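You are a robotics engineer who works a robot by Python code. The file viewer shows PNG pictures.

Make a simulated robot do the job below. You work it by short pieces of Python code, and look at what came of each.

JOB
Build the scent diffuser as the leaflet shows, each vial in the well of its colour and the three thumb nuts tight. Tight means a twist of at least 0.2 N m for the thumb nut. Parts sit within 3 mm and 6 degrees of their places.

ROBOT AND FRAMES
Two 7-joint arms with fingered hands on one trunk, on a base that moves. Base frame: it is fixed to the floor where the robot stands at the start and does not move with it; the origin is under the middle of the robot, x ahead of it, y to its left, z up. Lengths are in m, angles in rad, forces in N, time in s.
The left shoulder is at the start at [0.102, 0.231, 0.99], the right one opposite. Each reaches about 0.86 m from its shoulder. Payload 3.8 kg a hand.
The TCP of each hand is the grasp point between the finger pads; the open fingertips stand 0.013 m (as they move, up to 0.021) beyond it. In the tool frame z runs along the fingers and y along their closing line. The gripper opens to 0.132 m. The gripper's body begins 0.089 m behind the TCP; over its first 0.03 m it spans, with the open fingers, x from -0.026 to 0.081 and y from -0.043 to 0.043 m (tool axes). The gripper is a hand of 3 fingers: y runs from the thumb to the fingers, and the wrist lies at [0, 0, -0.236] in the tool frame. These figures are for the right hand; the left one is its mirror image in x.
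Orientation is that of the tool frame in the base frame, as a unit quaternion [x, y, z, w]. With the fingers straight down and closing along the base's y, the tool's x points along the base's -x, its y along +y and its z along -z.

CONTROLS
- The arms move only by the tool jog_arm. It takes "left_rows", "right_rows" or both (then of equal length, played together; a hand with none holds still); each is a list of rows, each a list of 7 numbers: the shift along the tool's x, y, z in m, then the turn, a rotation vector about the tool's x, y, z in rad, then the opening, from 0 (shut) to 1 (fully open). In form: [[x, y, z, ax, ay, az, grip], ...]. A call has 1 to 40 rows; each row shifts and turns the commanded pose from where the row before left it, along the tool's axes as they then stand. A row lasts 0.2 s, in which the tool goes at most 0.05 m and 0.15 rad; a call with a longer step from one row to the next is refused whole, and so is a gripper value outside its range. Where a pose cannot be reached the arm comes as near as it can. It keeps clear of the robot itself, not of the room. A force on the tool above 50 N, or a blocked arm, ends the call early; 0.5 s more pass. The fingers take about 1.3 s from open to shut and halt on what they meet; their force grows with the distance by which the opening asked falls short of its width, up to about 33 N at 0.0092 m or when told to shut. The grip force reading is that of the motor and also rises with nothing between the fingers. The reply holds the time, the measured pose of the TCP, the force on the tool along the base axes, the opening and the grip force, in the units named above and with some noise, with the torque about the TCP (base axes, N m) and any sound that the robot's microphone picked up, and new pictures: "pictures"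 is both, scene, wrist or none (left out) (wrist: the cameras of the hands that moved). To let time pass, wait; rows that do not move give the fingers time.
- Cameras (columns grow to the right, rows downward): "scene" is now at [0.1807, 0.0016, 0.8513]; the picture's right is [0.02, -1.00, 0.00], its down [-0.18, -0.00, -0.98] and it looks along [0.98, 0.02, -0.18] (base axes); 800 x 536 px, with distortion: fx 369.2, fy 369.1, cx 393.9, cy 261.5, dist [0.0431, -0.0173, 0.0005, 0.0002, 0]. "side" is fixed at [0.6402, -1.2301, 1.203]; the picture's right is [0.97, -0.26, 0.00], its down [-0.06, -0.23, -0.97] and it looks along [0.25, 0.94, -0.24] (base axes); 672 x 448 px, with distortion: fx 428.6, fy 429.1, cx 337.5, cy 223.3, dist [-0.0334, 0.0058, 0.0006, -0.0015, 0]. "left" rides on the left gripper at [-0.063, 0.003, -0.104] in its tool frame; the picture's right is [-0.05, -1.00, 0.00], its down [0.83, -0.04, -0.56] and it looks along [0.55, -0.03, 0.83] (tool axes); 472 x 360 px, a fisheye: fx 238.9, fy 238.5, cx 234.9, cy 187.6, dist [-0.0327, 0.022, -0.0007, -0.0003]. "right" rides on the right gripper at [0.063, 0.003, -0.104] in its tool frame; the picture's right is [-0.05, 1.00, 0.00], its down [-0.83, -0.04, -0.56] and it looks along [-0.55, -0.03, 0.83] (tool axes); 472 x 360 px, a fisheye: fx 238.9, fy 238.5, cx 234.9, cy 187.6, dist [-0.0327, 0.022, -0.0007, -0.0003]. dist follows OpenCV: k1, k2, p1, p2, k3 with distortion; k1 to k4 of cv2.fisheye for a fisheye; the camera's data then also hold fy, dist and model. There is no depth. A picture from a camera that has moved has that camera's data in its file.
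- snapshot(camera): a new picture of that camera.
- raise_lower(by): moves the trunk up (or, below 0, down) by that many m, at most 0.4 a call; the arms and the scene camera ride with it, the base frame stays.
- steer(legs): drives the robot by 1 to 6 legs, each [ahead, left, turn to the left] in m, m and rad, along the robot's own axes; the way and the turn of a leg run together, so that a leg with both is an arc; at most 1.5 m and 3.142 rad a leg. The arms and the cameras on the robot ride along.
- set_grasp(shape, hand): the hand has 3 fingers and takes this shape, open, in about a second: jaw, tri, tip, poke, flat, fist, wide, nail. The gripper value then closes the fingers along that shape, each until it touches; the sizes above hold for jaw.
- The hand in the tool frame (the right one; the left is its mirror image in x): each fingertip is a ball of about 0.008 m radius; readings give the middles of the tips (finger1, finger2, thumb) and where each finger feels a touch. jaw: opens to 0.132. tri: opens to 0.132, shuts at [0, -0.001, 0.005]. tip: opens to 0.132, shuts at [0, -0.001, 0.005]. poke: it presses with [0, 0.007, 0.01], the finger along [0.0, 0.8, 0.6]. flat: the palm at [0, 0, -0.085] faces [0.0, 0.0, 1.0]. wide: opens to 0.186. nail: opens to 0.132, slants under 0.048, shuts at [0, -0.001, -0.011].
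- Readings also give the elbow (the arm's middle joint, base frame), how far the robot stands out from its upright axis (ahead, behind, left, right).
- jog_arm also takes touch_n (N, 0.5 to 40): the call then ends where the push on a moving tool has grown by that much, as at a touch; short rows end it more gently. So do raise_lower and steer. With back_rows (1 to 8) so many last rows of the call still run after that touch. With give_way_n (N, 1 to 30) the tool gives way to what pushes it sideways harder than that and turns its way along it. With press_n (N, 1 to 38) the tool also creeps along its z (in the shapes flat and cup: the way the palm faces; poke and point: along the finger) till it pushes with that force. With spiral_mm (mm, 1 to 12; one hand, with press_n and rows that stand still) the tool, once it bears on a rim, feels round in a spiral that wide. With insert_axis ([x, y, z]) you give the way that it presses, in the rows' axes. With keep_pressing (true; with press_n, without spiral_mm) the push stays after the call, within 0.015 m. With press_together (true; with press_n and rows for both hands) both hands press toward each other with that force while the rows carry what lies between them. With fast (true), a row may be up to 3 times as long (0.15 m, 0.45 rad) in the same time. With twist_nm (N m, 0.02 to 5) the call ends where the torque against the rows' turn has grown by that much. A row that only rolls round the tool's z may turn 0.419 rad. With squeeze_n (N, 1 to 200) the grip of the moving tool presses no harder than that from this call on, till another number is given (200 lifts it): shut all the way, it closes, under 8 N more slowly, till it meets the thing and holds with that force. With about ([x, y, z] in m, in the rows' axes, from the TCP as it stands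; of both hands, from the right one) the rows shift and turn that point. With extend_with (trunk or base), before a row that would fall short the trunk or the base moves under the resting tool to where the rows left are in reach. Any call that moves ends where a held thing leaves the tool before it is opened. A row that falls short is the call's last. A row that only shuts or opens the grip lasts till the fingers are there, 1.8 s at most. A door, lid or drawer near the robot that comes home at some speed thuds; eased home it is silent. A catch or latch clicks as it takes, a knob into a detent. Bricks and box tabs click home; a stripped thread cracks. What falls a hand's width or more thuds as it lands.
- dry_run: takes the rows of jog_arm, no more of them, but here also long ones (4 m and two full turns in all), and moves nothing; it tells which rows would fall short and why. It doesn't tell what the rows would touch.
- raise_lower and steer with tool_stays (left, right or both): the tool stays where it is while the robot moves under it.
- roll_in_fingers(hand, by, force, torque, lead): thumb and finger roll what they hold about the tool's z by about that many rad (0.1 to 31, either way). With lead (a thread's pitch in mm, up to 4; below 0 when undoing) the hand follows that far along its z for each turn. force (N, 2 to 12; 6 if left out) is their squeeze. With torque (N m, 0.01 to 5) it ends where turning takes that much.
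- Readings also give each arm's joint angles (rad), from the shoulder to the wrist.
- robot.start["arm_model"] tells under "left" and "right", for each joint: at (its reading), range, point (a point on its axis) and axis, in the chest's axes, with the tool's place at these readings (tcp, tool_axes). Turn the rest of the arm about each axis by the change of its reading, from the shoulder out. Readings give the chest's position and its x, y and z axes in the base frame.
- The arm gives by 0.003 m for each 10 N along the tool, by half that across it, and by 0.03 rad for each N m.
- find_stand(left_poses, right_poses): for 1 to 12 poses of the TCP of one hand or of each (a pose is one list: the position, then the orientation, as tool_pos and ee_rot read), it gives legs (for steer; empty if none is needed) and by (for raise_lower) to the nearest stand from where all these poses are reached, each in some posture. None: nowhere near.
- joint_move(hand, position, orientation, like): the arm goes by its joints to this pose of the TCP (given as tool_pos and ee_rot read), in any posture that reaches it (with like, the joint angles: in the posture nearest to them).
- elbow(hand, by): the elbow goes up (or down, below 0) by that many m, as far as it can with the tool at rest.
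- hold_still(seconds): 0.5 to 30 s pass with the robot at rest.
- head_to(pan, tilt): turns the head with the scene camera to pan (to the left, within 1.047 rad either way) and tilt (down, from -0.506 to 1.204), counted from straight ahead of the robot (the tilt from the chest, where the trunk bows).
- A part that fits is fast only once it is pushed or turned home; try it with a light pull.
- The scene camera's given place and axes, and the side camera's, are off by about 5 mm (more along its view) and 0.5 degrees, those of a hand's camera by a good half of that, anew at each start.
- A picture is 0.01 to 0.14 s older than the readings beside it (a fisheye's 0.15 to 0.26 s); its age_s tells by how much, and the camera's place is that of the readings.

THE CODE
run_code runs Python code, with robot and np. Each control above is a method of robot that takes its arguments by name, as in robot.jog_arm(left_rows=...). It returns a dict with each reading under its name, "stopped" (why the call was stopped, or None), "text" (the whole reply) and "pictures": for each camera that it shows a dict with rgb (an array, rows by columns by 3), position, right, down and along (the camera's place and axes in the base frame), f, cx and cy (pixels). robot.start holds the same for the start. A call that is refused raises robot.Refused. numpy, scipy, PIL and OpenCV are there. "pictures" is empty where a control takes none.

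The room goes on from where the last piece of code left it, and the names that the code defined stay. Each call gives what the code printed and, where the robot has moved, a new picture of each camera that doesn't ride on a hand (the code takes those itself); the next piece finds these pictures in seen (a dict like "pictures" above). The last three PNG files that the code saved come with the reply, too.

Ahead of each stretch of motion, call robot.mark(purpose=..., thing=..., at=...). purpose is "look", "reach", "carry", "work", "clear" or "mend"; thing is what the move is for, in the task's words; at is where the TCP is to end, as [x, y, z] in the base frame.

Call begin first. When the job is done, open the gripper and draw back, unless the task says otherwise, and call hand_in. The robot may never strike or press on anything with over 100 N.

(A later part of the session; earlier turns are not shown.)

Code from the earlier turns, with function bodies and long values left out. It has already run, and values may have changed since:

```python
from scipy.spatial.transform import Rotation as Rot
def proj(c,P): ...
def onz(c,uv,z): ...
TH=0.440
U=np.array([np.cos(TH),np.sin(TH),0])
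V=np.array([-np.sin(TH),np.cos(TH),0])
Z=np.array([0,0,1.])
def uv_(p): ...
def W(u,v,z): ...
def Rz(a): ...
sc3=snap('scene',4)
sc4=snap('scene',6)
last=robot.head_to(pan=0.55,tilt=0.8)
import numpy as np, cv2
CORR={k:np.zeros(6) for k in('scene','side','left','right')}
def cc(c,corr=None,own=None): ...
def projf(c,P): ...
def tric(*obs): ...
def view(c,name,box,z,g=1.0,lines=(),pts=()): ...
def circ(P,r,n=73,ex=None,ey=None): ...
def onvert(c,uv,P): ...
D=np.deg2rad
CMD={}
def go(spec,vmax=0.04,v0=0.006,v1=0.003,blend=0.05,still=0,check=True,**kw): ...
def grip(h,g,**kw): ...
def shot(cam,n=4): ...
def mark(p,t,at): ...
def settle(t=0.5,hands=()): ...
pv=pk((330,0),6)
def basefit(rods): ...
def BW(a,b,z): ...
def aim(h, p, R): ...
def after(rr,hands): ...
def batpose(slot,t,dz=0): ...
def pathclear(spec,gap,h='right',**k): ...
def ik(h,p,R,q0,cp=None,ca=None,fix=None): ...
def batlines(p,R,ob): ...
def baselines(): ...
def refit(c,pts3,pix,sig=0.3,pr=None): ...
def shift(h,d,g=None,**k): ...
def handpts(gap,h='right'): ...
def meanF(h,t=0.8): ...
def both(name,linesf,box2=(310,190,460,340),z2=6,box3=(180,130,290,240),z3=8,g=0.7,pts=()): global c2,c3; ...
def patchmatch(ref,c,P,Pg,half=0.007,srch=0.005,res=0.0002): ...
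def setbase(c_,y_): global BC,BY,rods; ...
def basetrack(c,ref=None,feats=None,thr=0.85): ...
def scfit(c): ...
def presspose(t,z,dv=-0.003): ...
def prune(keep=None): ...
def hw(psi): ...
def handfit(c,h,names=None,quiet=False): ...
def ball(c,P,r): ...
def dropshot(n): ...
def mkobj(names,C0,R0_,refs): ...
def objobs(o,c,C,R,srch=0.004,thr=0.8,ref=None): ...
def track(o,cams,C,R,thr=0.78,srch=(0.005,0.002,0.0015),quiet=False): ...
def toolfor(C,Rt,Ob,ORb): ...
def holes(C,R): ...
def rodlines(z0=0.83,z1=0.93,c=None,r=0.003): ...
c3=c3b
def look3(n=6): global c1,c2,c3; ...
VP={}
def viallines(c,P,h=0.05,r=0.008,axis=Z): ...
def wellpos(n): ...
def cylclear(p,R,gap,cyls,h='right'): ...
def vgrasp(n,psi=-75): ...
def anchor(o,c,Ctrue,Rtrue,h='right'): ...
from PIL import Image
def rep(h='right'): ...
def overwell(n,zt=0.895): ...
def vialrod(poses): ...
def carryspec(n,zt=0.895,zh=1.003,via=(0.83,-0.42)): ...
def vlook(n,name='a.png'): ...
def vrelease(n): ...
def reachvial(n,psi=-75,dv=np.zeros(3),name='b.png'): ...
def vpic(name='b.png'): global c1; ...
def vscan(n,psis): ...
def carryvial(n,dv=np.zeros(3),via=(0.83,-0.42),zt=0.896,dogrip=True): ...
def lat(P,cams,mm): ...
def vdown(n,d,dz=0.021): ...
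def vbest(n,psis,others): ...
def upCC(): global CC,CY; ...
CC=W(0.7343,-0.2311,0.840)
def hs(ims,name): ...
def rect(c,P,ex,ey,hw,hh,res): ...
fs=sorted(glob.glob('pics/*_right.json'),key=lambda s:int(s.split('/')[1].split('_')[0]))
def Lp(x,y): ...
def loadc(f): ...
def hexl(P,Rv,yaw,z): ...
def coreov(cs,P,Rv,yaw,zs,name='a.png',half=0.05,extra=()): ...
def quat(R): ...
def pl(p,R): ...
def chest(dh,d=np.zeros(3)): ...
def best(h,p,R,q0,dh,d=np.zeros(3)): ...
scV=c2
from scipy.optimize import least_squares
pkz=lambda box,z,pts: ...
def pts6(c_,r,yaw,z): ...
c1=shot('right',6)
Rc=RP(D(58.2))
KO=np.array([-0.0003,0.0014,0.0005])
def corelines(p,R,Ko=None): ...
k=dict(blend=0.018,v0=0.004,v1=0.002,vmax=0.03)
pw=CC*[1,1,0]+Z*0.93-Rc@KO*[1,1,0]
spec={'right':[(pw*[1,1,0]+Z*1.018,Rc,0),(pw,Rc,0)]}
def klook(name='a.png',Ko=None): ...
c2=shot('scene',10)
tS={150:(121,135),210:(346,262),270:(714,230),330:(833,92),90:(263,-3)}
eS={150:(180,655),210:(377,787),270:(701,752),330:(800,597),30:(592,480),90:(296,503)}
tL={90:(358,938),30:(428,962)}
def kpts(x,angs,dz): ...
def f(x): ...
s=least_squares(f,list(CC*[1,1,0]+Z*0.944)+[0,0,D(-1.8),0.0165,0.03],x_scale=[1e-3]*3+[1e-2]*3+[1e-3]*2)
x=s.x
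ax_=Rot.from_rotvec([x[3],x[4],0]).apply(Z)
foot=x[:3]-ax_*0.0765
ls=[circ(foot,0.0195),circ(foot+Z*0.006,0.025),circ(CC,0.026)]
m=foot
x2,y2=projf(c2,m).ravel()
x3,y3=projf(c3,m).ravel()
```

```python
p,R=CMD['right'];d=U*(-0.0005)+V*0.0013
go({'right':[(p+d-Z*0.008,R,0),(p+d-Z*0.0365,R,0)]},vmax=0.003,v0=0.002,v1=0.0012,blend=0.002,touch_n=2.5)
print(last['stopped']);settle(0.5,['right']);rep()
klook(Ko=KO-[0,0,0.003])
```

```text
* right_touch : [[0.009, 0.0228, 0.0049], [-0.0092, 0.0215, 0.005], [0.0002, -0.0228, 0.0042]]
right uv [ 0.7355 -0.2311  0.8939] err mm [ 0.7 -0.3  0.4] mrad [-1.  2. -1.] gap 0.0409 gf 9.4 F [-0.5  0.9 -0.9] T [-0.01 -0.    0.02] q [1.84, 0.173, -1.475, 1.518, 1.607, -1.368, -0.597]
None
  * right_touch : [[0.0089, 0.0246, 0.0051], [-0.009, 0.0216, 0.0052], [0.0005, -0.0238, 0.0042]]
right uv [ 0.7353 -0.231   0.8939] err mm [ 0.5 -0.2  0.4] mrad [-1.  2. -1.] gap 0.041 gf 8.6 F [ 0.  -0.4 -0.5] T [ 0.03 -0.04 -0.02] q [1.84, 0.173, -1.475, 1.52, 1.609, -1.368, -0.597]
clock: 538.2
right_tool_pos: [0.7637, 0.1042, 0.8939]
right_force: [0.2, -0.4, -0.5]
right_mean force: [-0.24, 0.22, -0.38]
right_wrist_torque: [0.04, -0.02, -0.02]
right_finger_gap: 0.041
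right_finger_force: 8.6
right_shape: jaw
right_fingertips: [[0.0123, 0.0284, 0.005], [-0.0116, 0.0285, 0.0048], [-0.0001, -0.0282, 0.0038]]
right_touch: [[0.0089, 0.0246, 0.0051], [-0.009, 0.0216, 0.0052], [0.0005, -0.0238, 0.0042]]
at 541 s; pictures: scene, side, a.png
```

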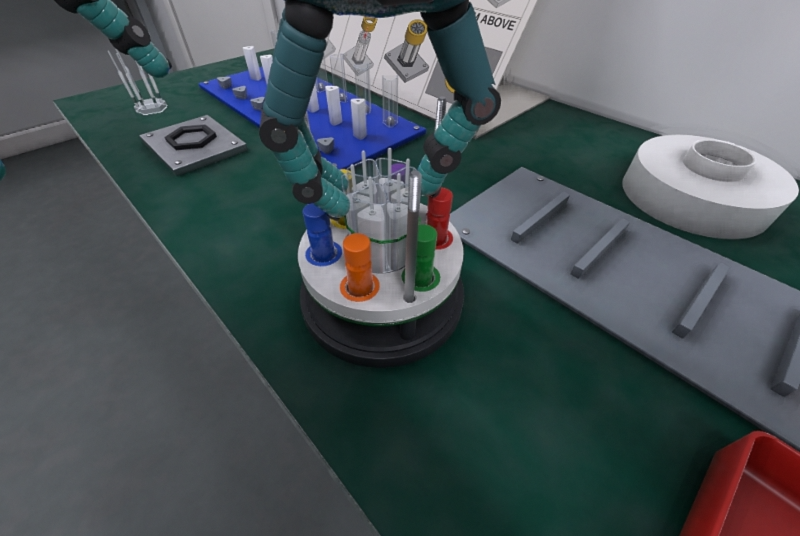

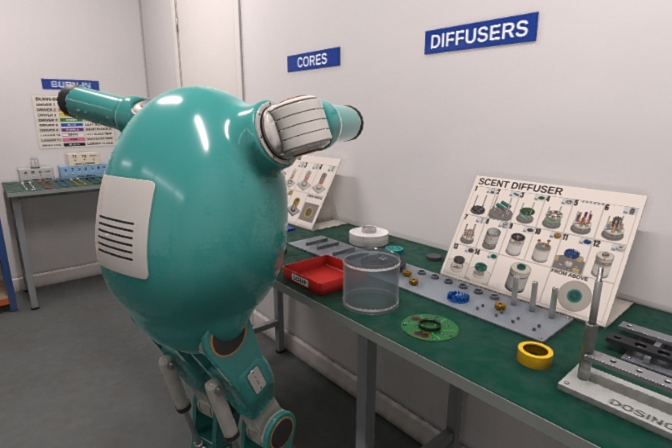

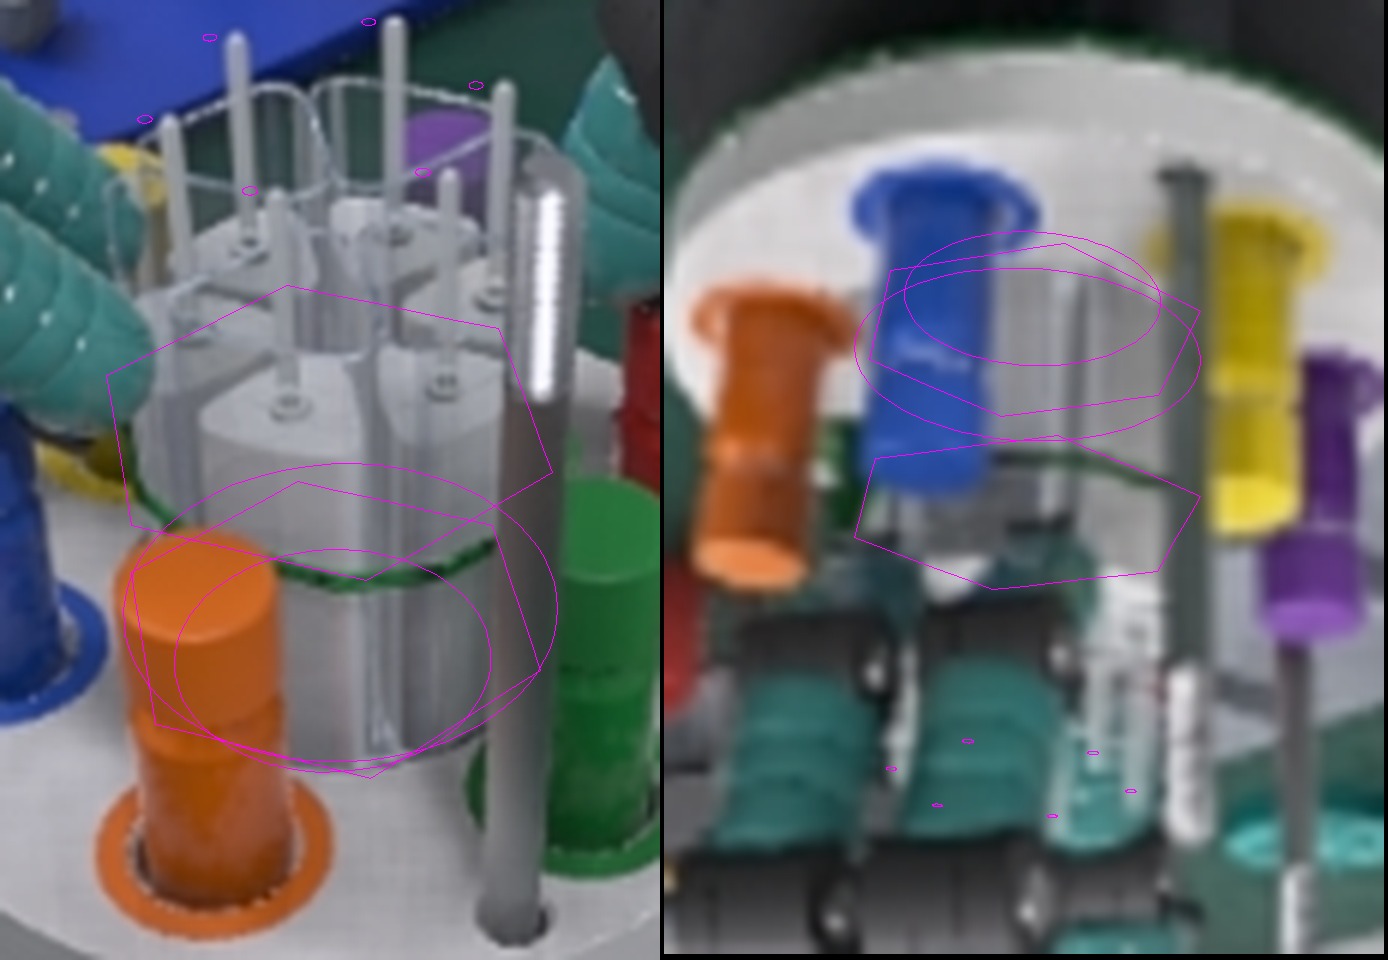

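```python
p,R=CMD['right'];m=p-Z*0.035;x2,y2=projf(c2,m).ravel();bx=(int(x2-55),int(y2-80))
tS={150:(170,117),210:(277,192),270:(449,171),330:(504,85),30:(395,19),90:(236,35)}
eS={150:(190,333),210:(289,407),270:(446,386),330:(492,298),90:(250,252),30:(395,236)}
x3,y3=projf(c3,m).ravel();bl=(int(x3-40),int(y3-53))
tL={90:(1100-664,775),30:(1138-664,812)}
def f(x):
    return np.concatenate([(projf(c2,kpts(x,tS,0))-pkz(bx,6,tS.values())).ravel()/0.3,(projf(c2,kpts(x,eS,x[7]))-pkz(bx,6,eS.values())).ravel()/0.3,(projf(c3,kpts(x,tL,0))-pkz(bl,9,tL.values()))[:,0]/0.6,[(x[6]-0.0162)/0.0002,x[3]/0.02,x[4]/0.02]])
s=least_squares(f,list(CC*[1,1,0]+Z*0.907)+[0,0,D(-1.8),0.0165,0.03],x_scale=[1e-3]*3+[1e-2]*3+[1e-3]*2);x=s.x
ax_=Rot.from_rotvec([x[3],x[4],0]).apply(Z);foot=x[:3]-ax_*0.0765
print('tips',uv_(x[:3]),'tilt',np.degrees(uv_(ax_)[:2]).round(2),'yaw',np.degrees(x[5]).round(2),x[6:],'foot',uv_(foot),'d',(uv_(foot-CC)*1000).round(1));print(s.fun.round(1))
hs([view(c2,None,(295,170,360,240),11,0.8),view(c2,None,(405,155,470,225),11,0.8)],'a.png')
```

```text
tips [ 0.736  -0.2321  0.9069] tilt [ 0.14 -0.16] yaw -1.59 [0.0162 0.0254] foot [ 0.7358 -0.2319  0.8304] d [ 1.5 -0.8 -9.6]
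[ 0.9  0.2  0.  -1.6  0.2 -0.  -1.3 -0.3 -0.6  1.1 -0.2  0.5  0.4  0.5 -0.5  0.3  0.1  1.5  1.4  0.8 -0.5 -1.5  0.1 -1.4  0.1 -0.2  0.1  0.1  0.2]
at 541 s; pictures: a.png
```

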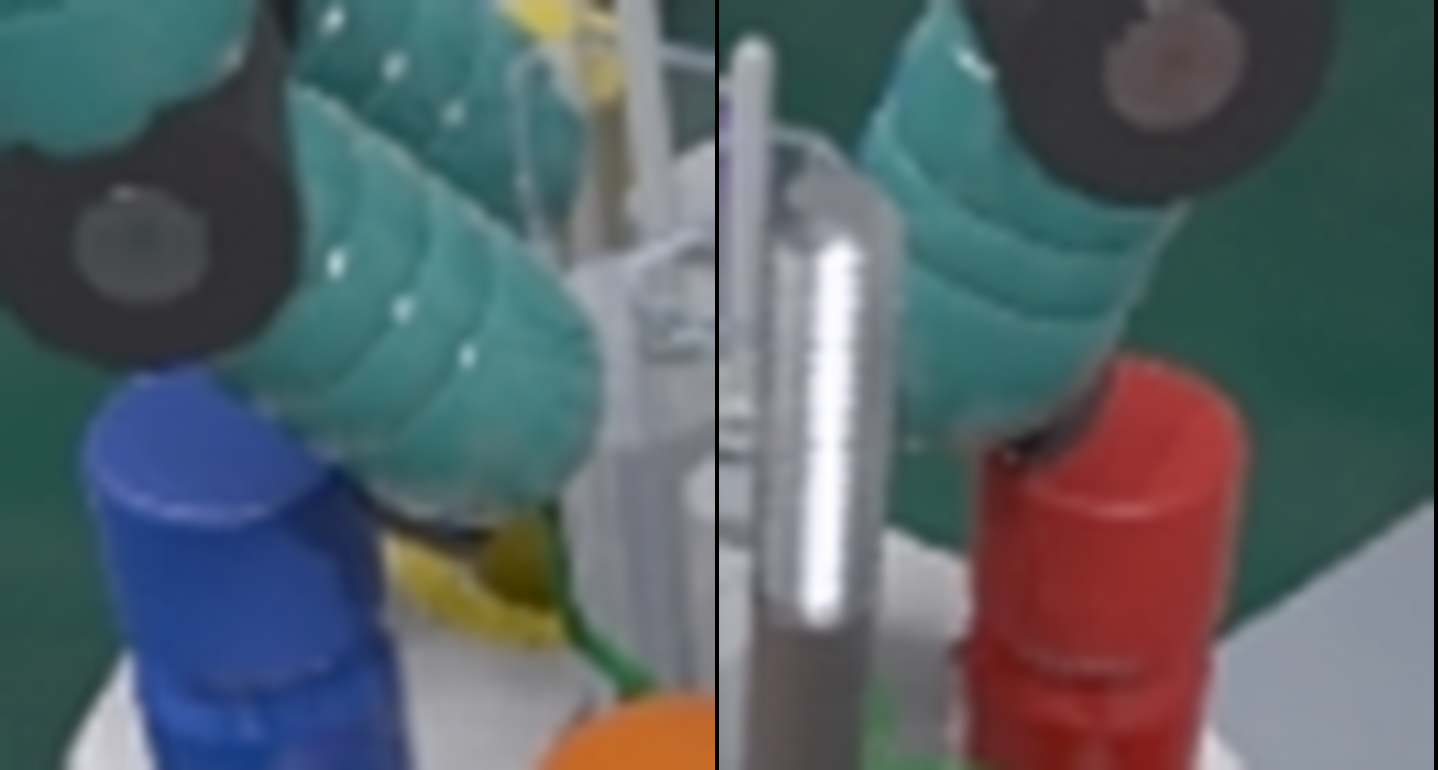

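```python
p,R=CMD['right'];d=U*(-0.0013)+V*0.0007
go({'right':[(p+d,R,0)]},vmax=0.001,v0=0.001,v1=0.001,touch_n=3,still=1)
mark('clear','wick core',p+Z*0.1)
grip('right',0.38);rep()
klook(Ko=KO+[0,0,0.0017])
```

```text
* right_touch : [[0.0085, 0.024, 0.0046], [-0.0097, 0.0231, 0.0048], [0.0005, -0.0235, 0.004]]
right uv [ 0.7331 -0.2309  0.8946] err mm [-0.5 -0.8  1.1] mrad [-1.  2. -1.] gap 0.041 gf 8.9 F [ 0.2 -0.1 -0.7] T [-0.04 -0.01  0.02] q [1.841, 0.168, -1.471, 1.517, 1.609, -1.37, -0.595]
right uv [ 0.7329 -0.231   0.8946] err mm [-0.6 -0.9  1.1] mrad [-1.  2. -1.] gap 0.0496 gf 0.2 F [-1.  -0.7  0.4] T [0.01 0.   0.03] q [1.841, 0.168, -1.471, 1.517, 1.609, -1.37, -0.595]
clock: 547.7
right_tool_pos: [0.7615, 0.1032, 0.8946]
right_force: [-0.6, -1.1, 0.4]
right_mean force: [-0.05, 0.06, -0.26]
right_wrist_torque: [0.01, 0.01, 0.03]
right_finger_gap: 0.0496
right_finger_force: 0.2
right_shape: jaw
right_fingertips: [[0.0122, 0.0324, 0.0049], [-0.0125, 0.0314, 0.0054], [-0.0003, -0.0338, 0.0042]]
at 551 s; pictures: scene, side, a.png
```

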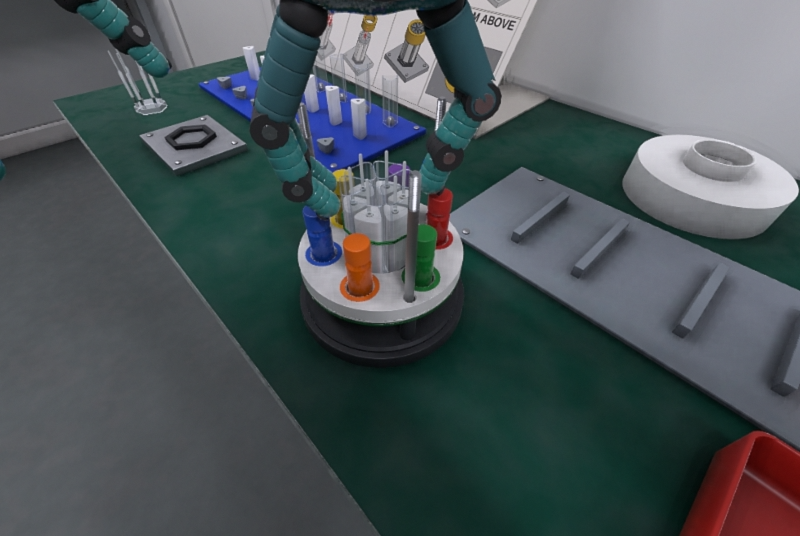

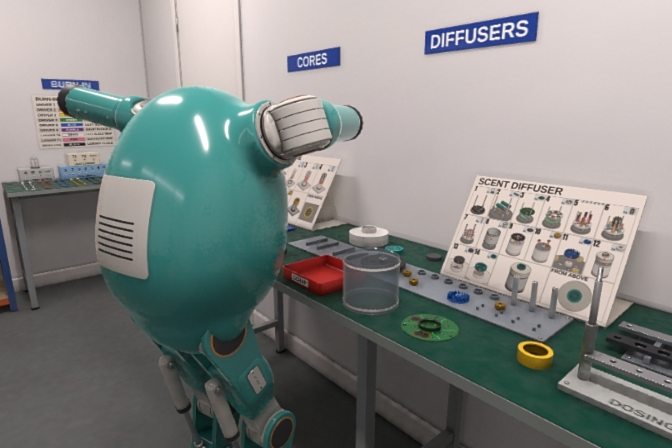

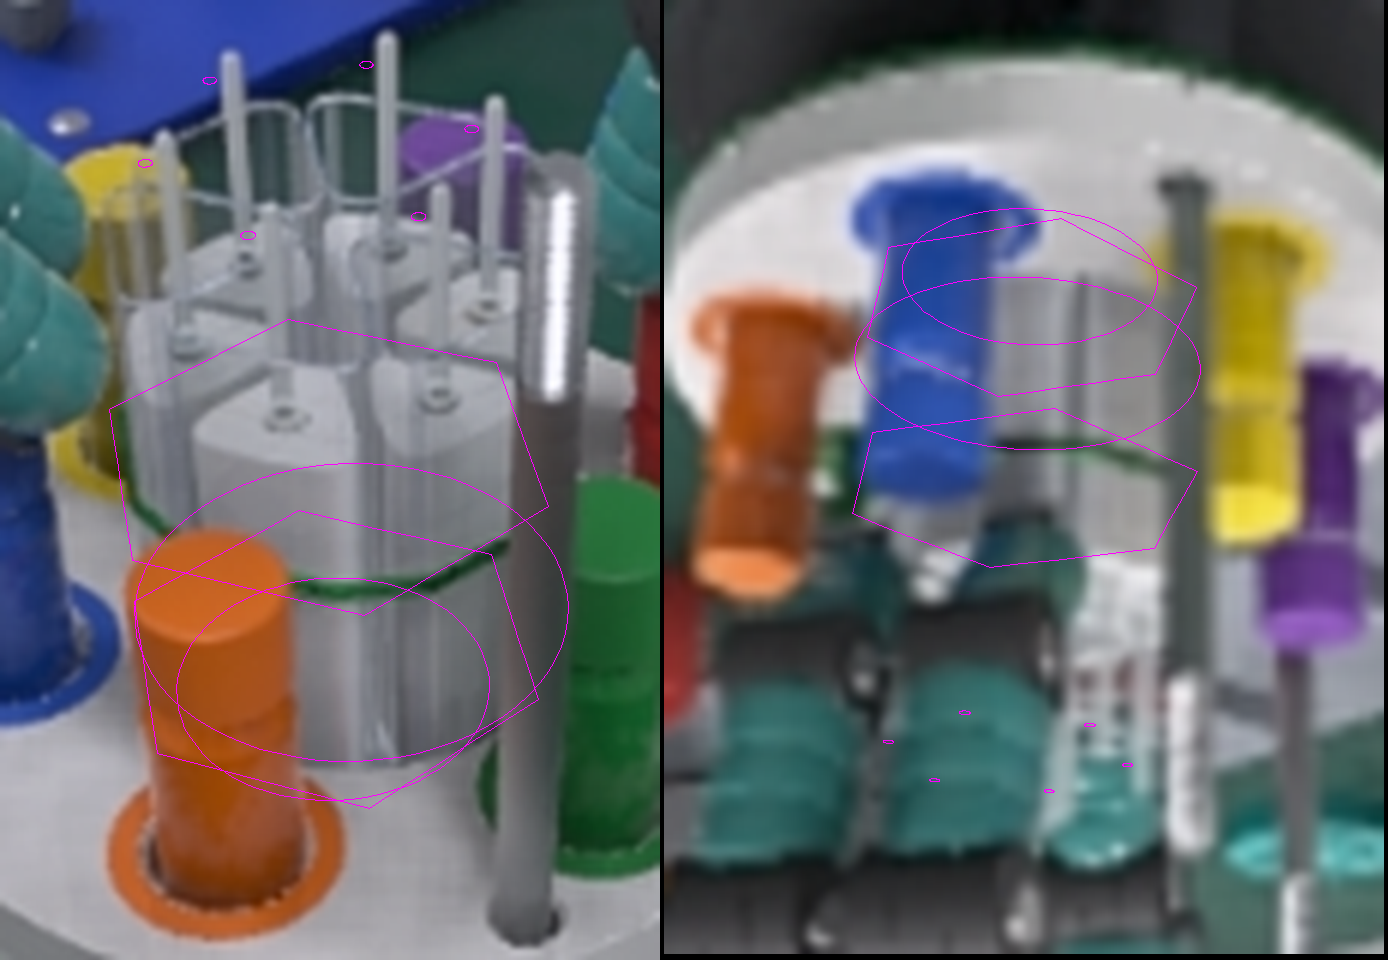

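```python
p,R=CMD['right'];m=p-Z*0.035;x2,y2=projf(c2,m).ravel();bx=(int(x2-55),int(y2-80))
tS={150:(164,133),210:(270,205),270:(441,184),330:(495,99),30:(387,34),90:(230,52)}
eS={150:(187,347),210:(286,418),270:(439,397),330:(486,309),90:(247,265),30:(388,249)}
def f(x):
    return np.concatenate([(projf(c2,kpts(x,tS,0))-pkz(bx,6,tS.values())).ravel()/0.3,(projf(c2,kpts(x,eS,x[7]))-pkz(bx,6,eS.values())).ravel()/0.3,[(x[6]-0.0162)/0.0002,x[3]/0.01,x[4]/0.01,(x[0]-CC[0])/0.0005,(x[1]-CC[1])/0.0005]])
s=least_squares(f,list(CC*[1,1,0]+Z*0.907)+[0,0,D(-1.8),0.0165,0.03],x_scale=[1e-3]*3+[1e-2]*3+[1e-3]*2);x=s.x
print('tips',uv_(x[:3]),np.degrees(x[3:6]).round(2),x[6:],s.fun.round(1))
ims=[]
for uu,rr in [(1.063,0.0205)]:
    ray=W(1.063,-0.1676,0.8574)-cc(scV)['position']
    P=W(1.063,-0.1676,0.8574)+ray*(uu-1.063)/(ray@U);print(uv_(P))
    ls=[circ(P*[1,1,0]+Z*0.7805,rr),circ(P*[1,1,0]+Z*0.7835,rr)]
    ims+=[view(scV,None,(505,115,565,155),14,0.8,lines=ls)]
    x2,y2=projf(sc3,P*[1,1,0]+Z*0.785).ravel()
    ims+=[view(sc3,None,(int(x2-25),int(y2-17),int(x2+25),int(y2+17)),16,0.8,lines=ls)]
hs(ims,'a.png')
```

```text
tips [ 0.7344 -0.2311  0.9055] [-0.25  0.03 -1.19] [0.0161 0.0252] [ 1.2  0.1  0.3 -1.  -0.1 -0.  -1.5 -0.5 -0.7  1.2 -0.4  0.1  0.3  0.  -1.   0.6  0.8  1.3  1.1  0.9 -1.1 -1.2  0.9 -1.6 -0.6 -0.4  0.1  0.3  0.1]
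[ 1.063  -0.1676  0.8574]
at 551 s; pictures: a.png
```

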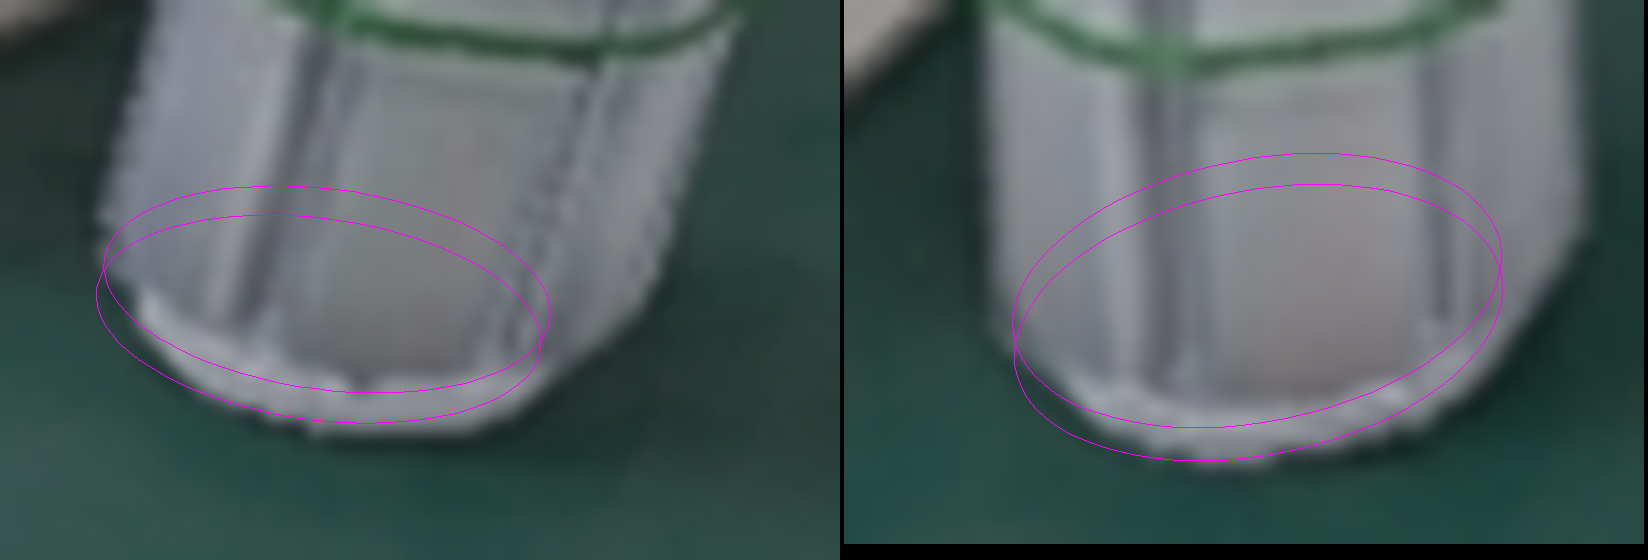

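```python
P=W(1.0625,-0.1707,0.7805)
ls=[circ(P,0.0205),circ(P+Z*0.003,0.0205)]+[circ(q,0.0006) for q in pts6(P,0.0162,D(4),0.8575)]+[circ(q,0.0015) for q in pts6(P,0.0162,D(4),0.8575-0.0253)]
x2,y2=projf(sc3,P+Z*0.04).ravel()
hs([view(scV,None,(505,65,575,152),11,0.9,lines=ls),view(sc3,None,(int(x2-25),int(y2-38),int(x2+25),int(y2+38)),13,0.9,lines=ls)],'a.png')
```

```text
at 551 s; pictures: a.png
```

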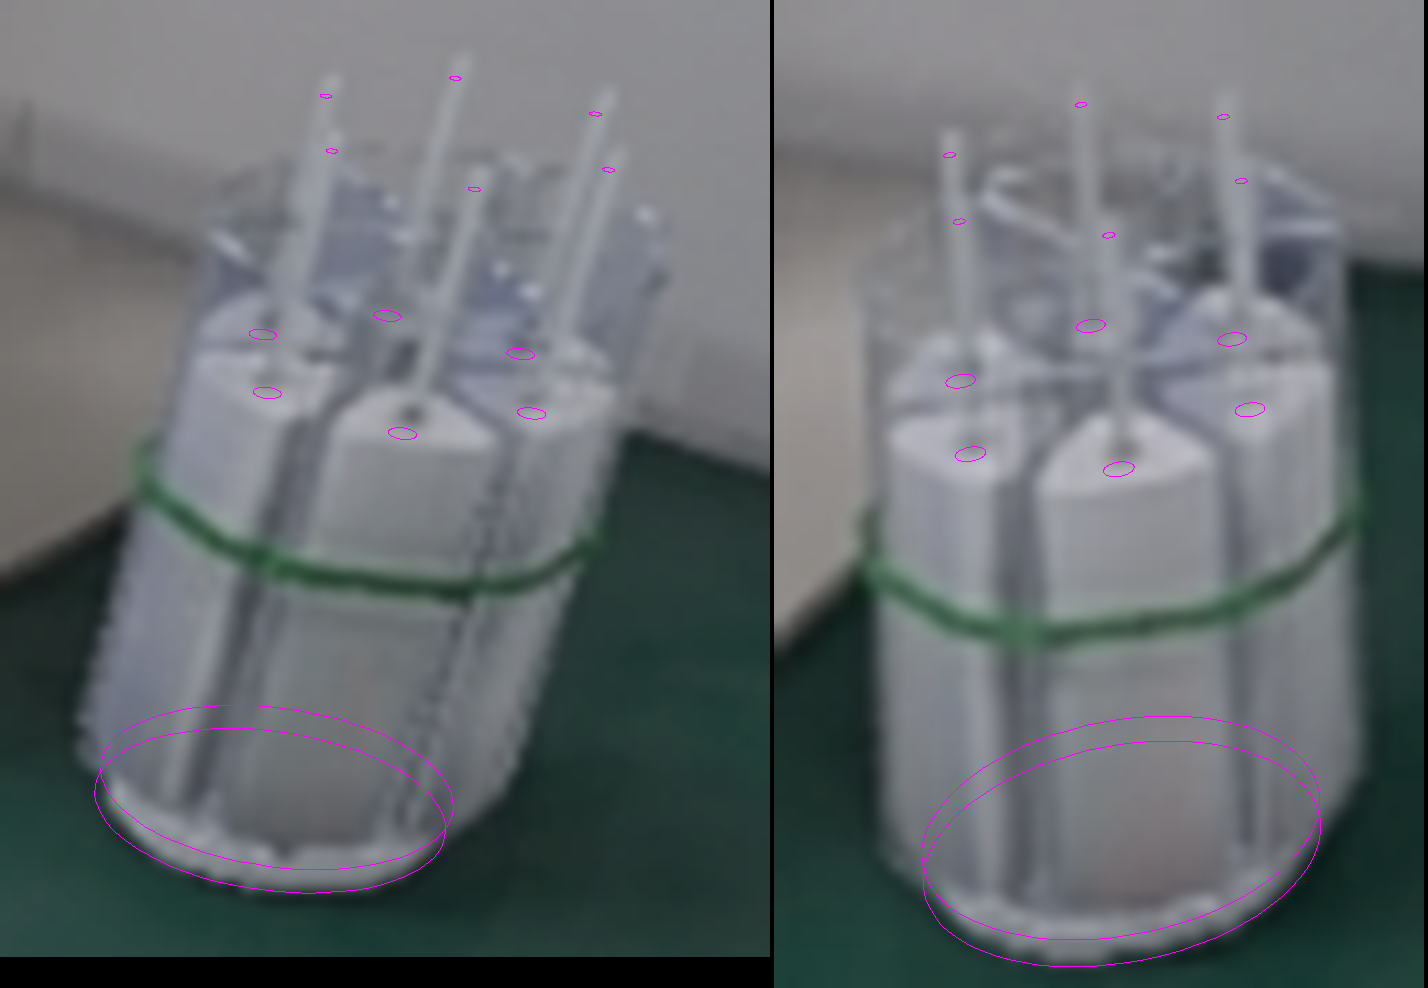

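```python
S0=W(0.957,-1.0,0.82)
x2,y2=projf(sc4,S0).ravel();print(x2,y2)
bx4=(int(x2-55),int(y2-45),int(x2+55),int(y2+45))
view(sc4,'a.png',bx4,12,1.0);print(bx4)
for f in fs[::-1]:
    c=loadc(f);u_=uv_(c['position'])
    if u_[1]<-0.8: print(f,u_.round(3),projf(c,W(0.957,-1.0,0.855)).round(),end='; ')
```

```text
570.8660084415556 223.8015561696625
(515, 178, 625, 268)
pics/863_right.json [ 0.922 -0.809  0.936] [[169. 317.]]; pics/862_right.json [ 0.922 -0.809  0.936] [[169. 317.]]; pics/861_right.json [ 0.922 -0.809  0.936] [[169. 317.]]; pics/860_right.json [ 0.922 -0.809  0.936] [[169. 317.]]; pics/715_right.json [ 0.938 -0.848  0.938] [[218. 301.]]; pics/714_right.json [ 0.938 -0.848  0.938] [[218. 301.]]; pics/713_right.json [ 0.938 -0.848  0.938] [[218. 301.]]; pics/712_right.json [ 0.938 -0.848  0.938] [[218. 301.]]; pics/707_right.json [ 0.936 -0.849  0.941] [[222. 297.]]; pics/706_right.json [ 0.936 -0.849  0.941] [[222. 297.]]; pics/705_right.json [ 0.936 -0.849  0.941] [[222. 297.]]; pics/704_right.json [ 0.936 -0.849  0.941] [[222. 297.]]; pics/696_right.json [ 0.936 -0.849  0.941] [[222. 297.]]; pics/695_right.json [ 0.936 -0.849  0.941] [[222. 297.]]; pics/694_right.json [ 0.936 -0.849  0.941] [[222. 298.]]; pics/693_right.json [ 0.935 -0.849  0.941] [[222. 298.]]; pics/459_right.json [ 0.884 -0.961  0.906] [[442. 189.]]; pics/458_right.json [ 0.884 -0.961  0.906] [[442. 189.]]; pics/457_right.json [ 0.884 -0.961  0.906] [[442. 189.]]; pics/456_right.json [ 0.884 -0.961  0.906] [[442. 189.]]; pics/444_right.json [ 0.883 -0.961  0.91 ] [[439. 184.]]; pics/443_right.json [ 0.883 -0.961  0.91 ] [[439. 184.]]; pics/442_right.json [ 0.883 -0.961  0.91 ] [[439. 184.]]; pics/441_right.json [ 0.883 -0.961  0.91 ] [[438. 184.]]; pics/437_right.json [ 0.883 -0.961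  0.909] [[439. 185.]]; pics/436_right.json [ 0.883 -0.961  0.909] [[439. 185.]]; pics/435_right.json [ 0.883 -0.961  0.909] [[440. 185.]]; pics/434_right.json [ 0.883 -0.961  0.909] [[440. 185.]]; pics/315_right.json [ 0.883 -0.875  0.909] [[370. 306.]]; pics/314_right.json [ 0.883 -0.875  0.909] [[370. 306.]]; pics/313_right.json [ 0.883 -0.875  0.909] [[370. 306.]]; pics/312_right.json [ 0.883 -0.875  0.909] [[370. 306.]]; pics/308_right.json [ 0.884 -0.875  0.909] [[369. 307.]]; pics/307_right.json [ 0.884 -0.875  0.909] [[369. 307.]]; pics/306_right.json [ 0.884 -0.875  0.909] [[369. 307.]]; pics/305_right.json [ 0.884 -0.875  0.909] [[369. 307.]]; pics/287_right.json [ 0.881 -0.867  0.984] [[338. 232.]]; pics/286_right.json [ 0.881 -0.867  0.984] [[338. 232.]]; pics/285_right.json [ 0.881 -0.867  0.984] [[338. 232.]]; pics/284_right.json [ 0.881 -0.867  0.984] [[338. 232.]]; pics/278_right.json [ 0.881 -0.867  0.984] [[338. 232.]]; pics/277_right.json [ 0.881 -0.867  0.984] [[338. 232.]]; pics/276_right.json [ 0.881 -0.867  0.984] [[338. 232.]]; pics/275_right.json [ 0.881 -0.867  0.984] [[338. 232.]]; pics/257_right.json [ 0.881 -0.867  0.984] [[338. 232.]]; pics/256_right.json [ 0.881 -0.867  0.984] [[338. 232.]]; pics/255_right.json [ 0.881 -0.867  0.984] [[338. 232.]]; pics/254_right.json [ 0.881 -0.867  0.984] [[338. 232.]];
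at 551 s; pictures: a.png
```

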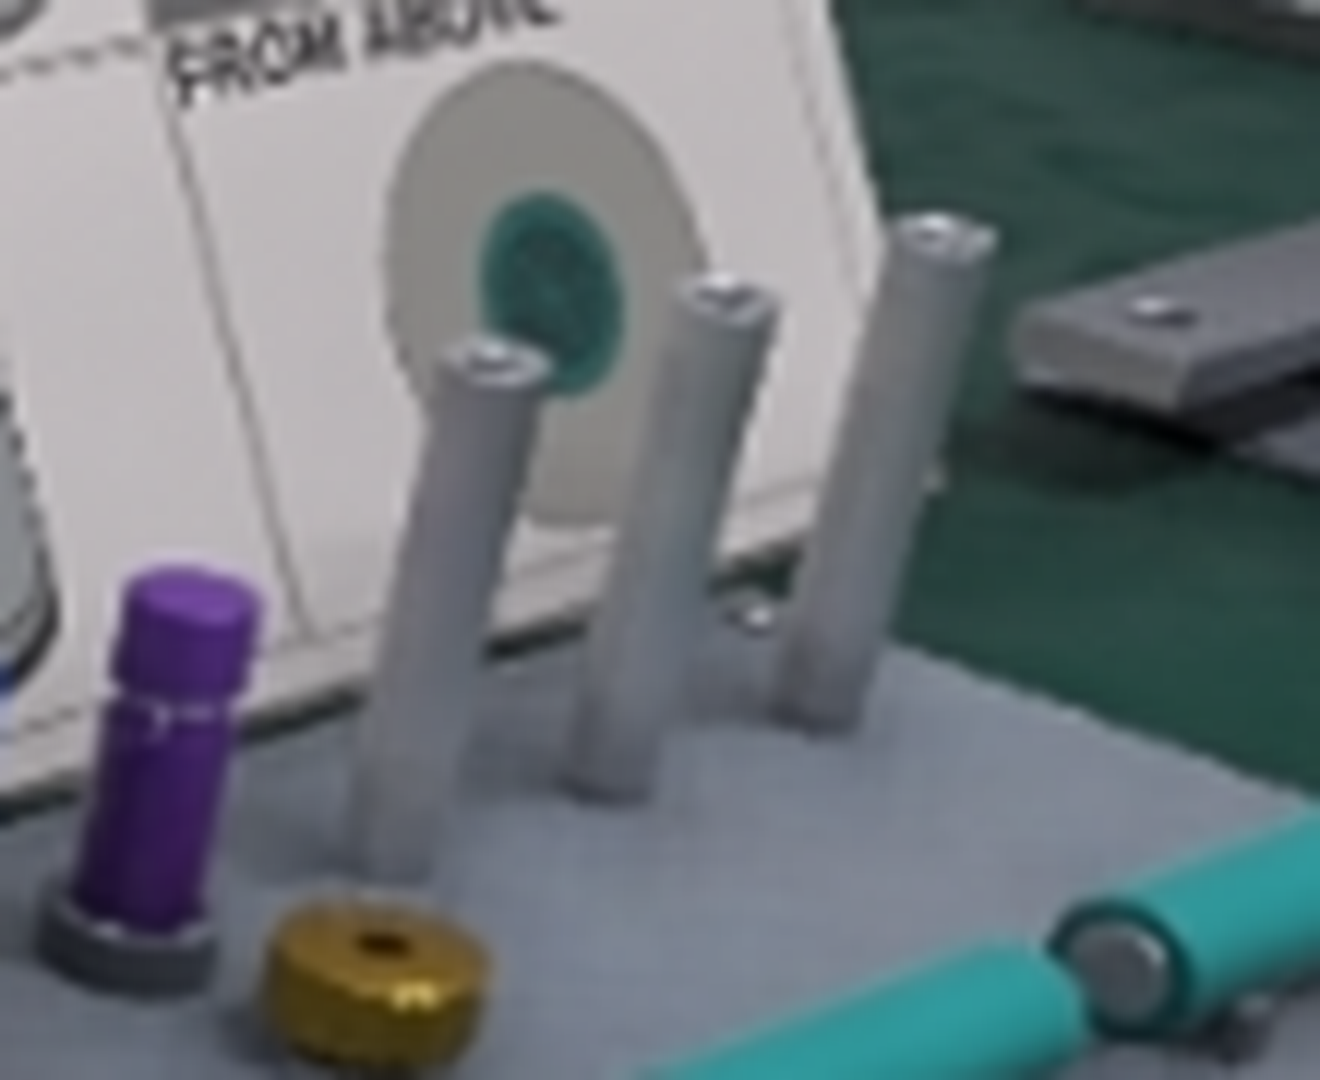

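```python
bt=pkz(bx4,12,[(385,855),(604,782),(818,714)]);tp=pkz(bx4,12,[(496,362),(728,298),(942,236)])
for b_,t_ in zip(bt,tp):
    B_=onz(cc(sc4),b_,0.7845);T_=onvert(cc(sc4),t_,B_);print(uv_(B_).round(4),uv_(T_).round(4) if np.ndim(T_) else T_)
print('purple top',uv_(onz(cc(sc4),pkz(bx4,12,[(192,595)])[0],0.835)),uv_(VP['purple']))
cH=loadc('pics/705_right.json')
hp=np.array([(455/2,525/2),(433/2,595/2),(420/2,640/2)])-0.25
pv=np.array([120+498.5/4-0.5,80+388.5/4-0.5]);dv_=VP['purple']*[1,1,0]+Z*0.835-onz(cc(cH),pv,0.835);print('off',uv_(dv_))
cH['position']=cH['position']+dv_
for t_,h_ in zip(tp,hp):
    try: print(uv_(np.array(tric((sc4,t_),(cH,h_))[0])))
    except Exception as e: print('e',e)
    print('  ',uv_(onz(cc(cH),h_,0.855)),uv_(onz(cc(sc4),t_,0.855)))
ls=[circ(W(0.9555,v_,z_),r_) for v_ in (-0.9535,-0.998,-1.042) for z_,r_ in ((0.7845,0.006),(0.855,0.006),(0.855,0.0035))]
hs([view(sc4,None,bx4,8,1.0,lines=ls),view(cH,None,(190,170,260,330),5,1.0,lines=ls)],'a.png')
```

```text
Traceback (most recent call last):
  File "code131", line 3, in <module>
    B_=onz(cc(sc4),b_,0.7845);T_=onvert(cc(sc4),t_,B_);print(uv_(B_).round(4),uv_(T_).round(4) if np.ndim(T_) else T_)
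  File "code2", line 29, in onz
    d=ray(c,uv); return c['position']+d*(z-c['position'][2])/d[2]
TypeError: 'numpy.ndarray' object is not callable
at 551 s; pictures: none, as the robot has not moved
```

```python
import types,dis,gc,cv2
cands=[o_ for o_ in gc.get_objects() if isinstance(o_,types.FunctionType) and o_.__name__=='ray'];print(cands)
def gnames(code):
    out={i.argval for i in dis.get_instructions(code) if i.opname=='LOAD_GLOBAL'}
    for k_ in code.co_consts:
        if isinstance(k_,types.CodeType): out|=gnames(k_)
    return out
use={}
for nm,fn in list(globals().items()):
    if isinstance(fn,types.FunctionType) and fn.__globals__ is globals():
        for g_ in gnames(fn.__code__):
            if g_ in globals() and not callable(globals()[g_]) and not isinstance(globals()[g_],types.ModuleType): use.setdefault(g_,[]).append(nm)
for k_,v_ in use.items(): print(k_,type(globals()[k_]).__name__,v_[:8])
print(cc(sc4).keys(), {k_:v_ for k_,v_ in cc(c1).items() if k_ in('f','fy','cx','cy','dist','model')})
```

```text
[]
ray ndarray ['onz', 'tri', 'onplane', 'onvert']
U ndarray ['uv_', 'W', 'ortho', 'circ', 'addlm', 'opix', 'opx']
V ndarray ['uv_', 'W', 'ortho', 'circ', 'addlm', 'opix', 'opx', 'Lp']
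Z ndarray ['W', 'relev', 'facing', 'baselines', 'rodlines', 'vgrasp', 'reachvial', 'overwell']
AM dict ['fk_chest']
last dict ['pose', 'report', 'shot', 'ik', 'rep', 'carryvial', 'vdown']
robot Robot ['test', 'test2', 'snap', 'dry', 'go', 'grip', 'shape', 'mark']
R0 ndarray ['test', 'test2', 'RP']
TH float ['test', 'test2', 'leg_to', 'RP', 'basefit', 'BW', 'batpose', 'basetrack']
SH dict ['reg', 'addlm', 'addman', 'match', 'BA', 'relev', 'fpix', 'opix']
CORR dict ['cc', 'BA']
L dict ['addlm', 'addman', 'match', 'matchall', 'BA', 'scfit', 'prune', 'handfit']
PRI dict ['BA']
EXTRA list ['BA']
OWN dict ['BA', 'scfit']
CMD dict ['sync', 'plan', 'report', 'go', 'aim', 'shift', 'handfit', 'reachvial']
GR dict ['plan', 'go', 'grip', 'shape', 'shift', 'reachvial']
KNOWN set ['after', '_after']
NS list ['shot']
BC ndarray ['BW', 'baselines', 'basetrack']
BY float64 ['BW', 'batpose', 'basetrack', 'presspose', 'hw']
rods ndarray ['rodclear', 'rodlines', 'vialrod']
OB ndarray ['batpose']
LOG list ['_after']
c2 dict ['both', 'vlook', 'upCC', 'klook']
c3 dict ['both', 'look3', 'vlook', 'klook']
sc_c dict ['basetrack']
BY0 float64 ['basetrack']
BC0 ndarray ['basetrack']
WELL dict ['wellpos']
CC ndarray ['wellpos', 'upCC', 'klook']
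CY float64 ['wellpos', 'upCC']
VP dict ['vgrasp']
VY float ['vgrasp', 'overwell', 'vialrod', 'vlook', 'vpic', 'vscan', 'vbest']
PSI dict ['overwell']
c1 dict ['vlook', 'vpic', 'loadc']
placed list ['vscan']
CAR dict ['upCC']
Pl ndarray ['Lp']
up_ ndarray ['Lp']
cp0 ndarray ['chest']
ca0 ndarray ['chest']
ax0 ndarray ['chest']
KO ndarray ['corelines']
dict_keys(['position', 'right', 'down', 'along', 'f', 'cx', 'cy', 'fy', 'dist', 'model', 'age_s', 'rgb', 'rr', 'cam', 'name', 'own']) {'f': 238.9, 'cx': 234.9, 'cy': 187.6, 'fy': 238.5, 'dist': array([-0.0327,  0.022 , -0.0007, -0.0003]), 'model': 'fisheye'}
at 551 s; pictures: none, as the robot has not moved
```

```python
def ray(c,uv):
    K=np.array([[c['f'],0,c['cx']],[0,c.get('fy',c['f']),c['cy']],[0,0,1.]]);pt=np.array(uv,float).reshape(1,1,2);dd=np.array(c['dist'],float)
    if c.get('model')=='fisheye':
        mx,my=(pt[0,0,0]-K[0,2])/K[0,0],(pt[0,0,1]-K[1,2])/K[1,1];td=np.hypot(mx,my);th=td
        for _ in range(20): th=td/(1+dd[0]*th**2+dd[1]*th**4+dd[2]*th**6+dd[3]*th**8)
        v=np.array([np.sin(th)*mx/max(td,1e-12),np.sin(th)*my/max(td,1e-12),np.cos(th)])
    else:
        xy=cv2.undistortPointsIter(pt,K,dd,None,None,(3,50,1e-10)).ravel() if hasattr(cv2,'undistortPointsIter') else cv2.undistortPoints(pt,K,dd).ravel();v=np.array([xy[0],xy[1],1.])
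    d_=np.linalg.solve(np.array([c['right'],c['down'],c['along']]),v);return d_/np.linalg.norm(d_)
for c_,P_ in ((sc4,W(0.957,-1.0,0.82)),(c1,CC+U*0.05),(c3,CC+V*0.1)):
    print(np.abs(onz(cc(c_),projf(c_,P_).ravel(),P_[2])-P_).max())
for b_,t_ in zip(bt,tp):
    B_=onz(cc(sc4),b_,0.7845);T_=onvert(cc(sc4),t_,B_);print(uv_(B_).round(4),T_ if np.ndim(T_)==0 else uv_(np.array(T_)).round(4))
print('purple top',uv_(onz(cc(sc4),pkz(bx4,12,[(192,595)])[0],0.835)),uv_(VP['purple']))
cH=loadc('pics/705_right.json')
hp=np.array([(455/2,525/2),(433/2,595/2),(420/2,640/2)])-0.25
pv=np.array([120+498.5/4-0.5,80+388.5/4-0.5]);dv_=VP['purple']*[1,1,0]+Z*0.835-onz(cc(cH),pv,0.835);print('off',uv_(dv_))
cH['position']=cH['position']+dv_
for t_,h_ in zip(tp,hp):
    print('  ',uv_(onz(cc(cH),h_,0.855)),uv_(onz(cc(sc4),t_,0.855)))
ls=[circ(W(0.9555,v_,z_),r_) for v_ in (-0.9535,-0.998,-1.042) for z_,r_ in ((0.7845,0.006),(0.855,0.006),(0.855,0.0035))]
hs([view(sc4,None,bx4,8,1.0,lines=ls),view(cH,None,(190,170,260,330),5,1.0,lines=ls)],'a.png')
```

```text
0.003191930730058079
0.0009751651479656537
0.004092040124786478
[ 0.9578 -0.9617  0.7845] [ 0.9549 -0.9637  0.8524]
[ 0.9574 -1.0048  0.7845] [ 0.9537 -1.007   0.8528]
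[ 0.9562 -1.0485  0.7845] [ 0.9531 -1.0503  0.8533]
purple top [ 0.954 -0.908  0.835] [ 0.9543 -0.9084  0.8351]
off [0.0011 0.0022 0.    ]
   [ 0.9547 -0.9561  0.855 ] [ 0.954 -0.956  0.855]
   [ 0.9546 -1.0002  0.855 ] [ 0.9539 -0.9997  0.855 ]
   [ 0.9551 -1.0436  0.855 ] [ 0.9545 -1.0438  0.855 ]
at 551 s; pictures: a.png
```

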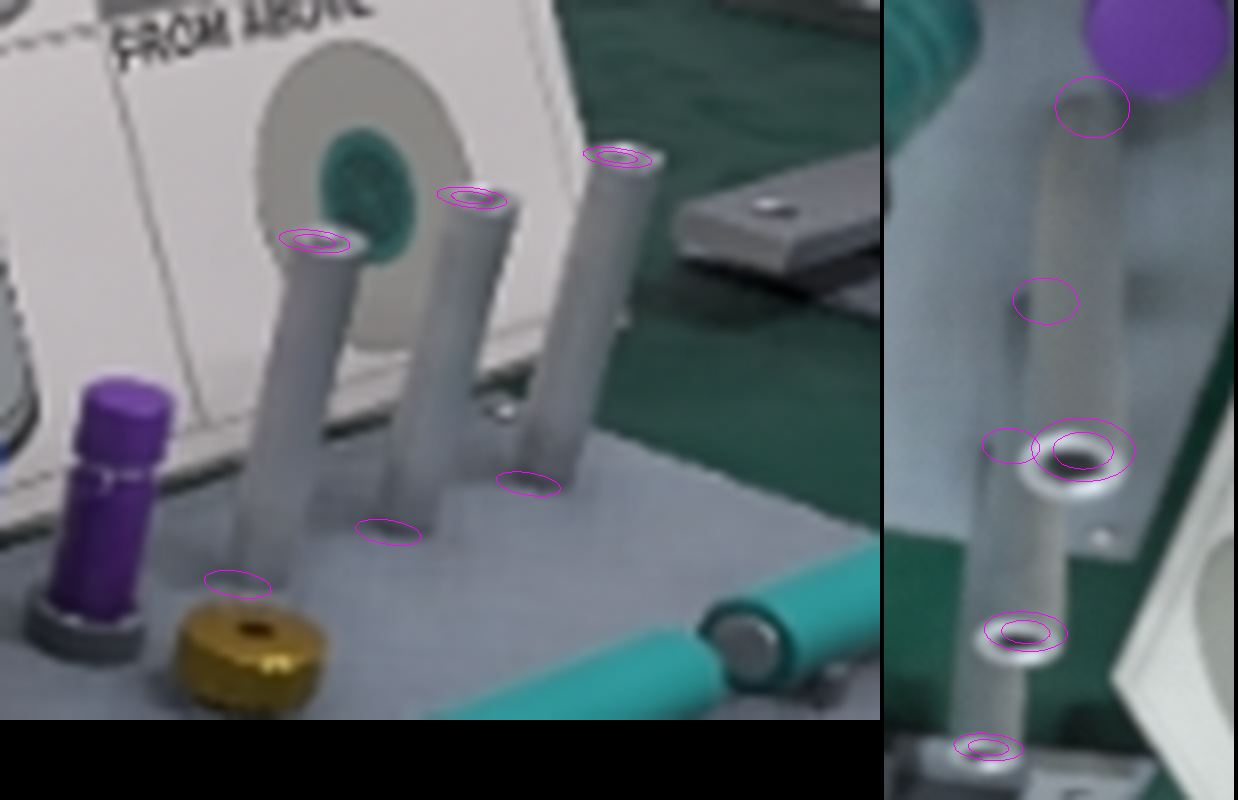

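```python
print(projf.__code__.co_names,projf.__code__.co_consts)
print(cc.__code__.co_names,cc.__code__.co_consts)
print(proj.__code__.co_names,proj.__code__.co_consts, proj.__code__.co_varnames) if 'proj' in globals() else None
c_=cc(sc4);P_=W(0.957,-1.0,0.82)
print(projf(sc4,P_),projf(c_,P_),proj(c_,P_) if 'proj' in globals() else None)
print(c_['position'],cc(c_)['position'],sc4['position'])
print(onz(c_,projf(sc4,P_).ravel(),0.82)-P_)
```

```text
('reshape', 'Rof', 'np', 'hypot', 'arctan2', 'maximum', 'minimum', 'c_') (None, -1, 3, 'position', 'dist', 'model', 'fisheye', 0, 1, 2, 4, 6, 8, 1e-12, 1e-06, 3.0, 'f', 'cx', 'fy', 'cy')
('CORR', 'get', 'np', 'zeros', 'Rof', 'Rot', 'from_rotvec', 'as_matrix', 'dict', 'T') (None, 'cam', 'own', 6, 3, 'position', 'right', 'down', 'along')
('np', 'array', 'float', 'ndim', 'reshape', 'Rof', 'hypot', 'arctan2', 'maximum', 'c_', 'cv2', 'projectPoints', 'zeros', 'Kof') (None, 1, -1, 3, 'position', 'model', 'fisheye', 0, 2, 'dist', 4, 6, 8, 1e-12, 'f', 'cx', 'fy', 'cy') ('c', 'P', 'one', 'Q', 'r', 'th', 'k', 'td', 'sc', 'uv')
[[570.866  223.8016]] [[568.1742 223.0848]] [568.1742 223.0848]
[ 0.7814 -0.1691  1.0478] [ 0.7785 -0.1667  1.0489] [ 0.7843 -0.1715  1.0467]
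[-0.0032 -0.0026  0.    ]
at 551 s; pictures: none, as the robot has not moved
```

```python
def pj(c,P): return projf(cc(c),P)
def fK(x):
    return np.concatenate([(pj(c2,kpts(x,tS,0))-pkz(bx,6,tS.values())).ravel()/0.3,(pj(c2,kpts(x,eS,x[7]))-pkz(bx,6,eS.values())).ravel()/0.3,[(x[6]-0.0162)/0.0002,x[3]/0.01,x[4]/0.01,(x[0]-CC[0])/0.0007,(x[1]-CC[1])/0.0007]])
s=least_squares(fK,list(CC*[1,1,0]+Z*0.907)+[0,0,D(-1.8),0.0165,0.03],x_scale=[1e-3]*3+[1e-2]*3+[1e-3]*2);x=s.x
print('tips',uv_(x[:3]),np.degrees(x[3:6]).round(2),x[6:],s.fun.round(1))
print(c2['own'],c3['own'],c1['own'],CORR)
print(pj(c2,CC),projf(c2,CC))
```

```text
tips [ 0.7339 -0.2309  0.9059] [-0.27 -0.07 -1.58] [0.0163 0.0256] [ 1.4  0.1  0.5 -1.1 -0.1  0.  -1.5 -0.4 -0.7  1.2 -0.3  0.1  0.4 -0.  -1.   0.5  0.7  1.3  1.   1.  -1.1 -1.2  0.8 -1.5  0.4 -0.5 -0.1 -0.7  0.1]
[0. 0. 0. 0. 0. 0.] [ 0.0013  0.0002  0.0002 -0.0012  0.0013  0.0021] [0. 0. 0. 0. 0. 0.] {'scene': array([-0.0021,  0.0005, -0.0034, -0.0004,  0.0065,  0.0033]), 'side': array([ 0.0007, -0.0021, -0.0027, -0.0006,  0.0014, -0.0008]), 'left': array([-0.0003,  0.0015,  0.002 , -0.0001, -0.0004,  0.0005]), 'right': array([ 0.0004, -0.0002, -0.0031,  0.002 , -0.0002,  0.0009])}
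[[380.2787 244.9739]] [[379.6782 245.5578]]
at 551 s; pictures: none, as the robot has not moved
```

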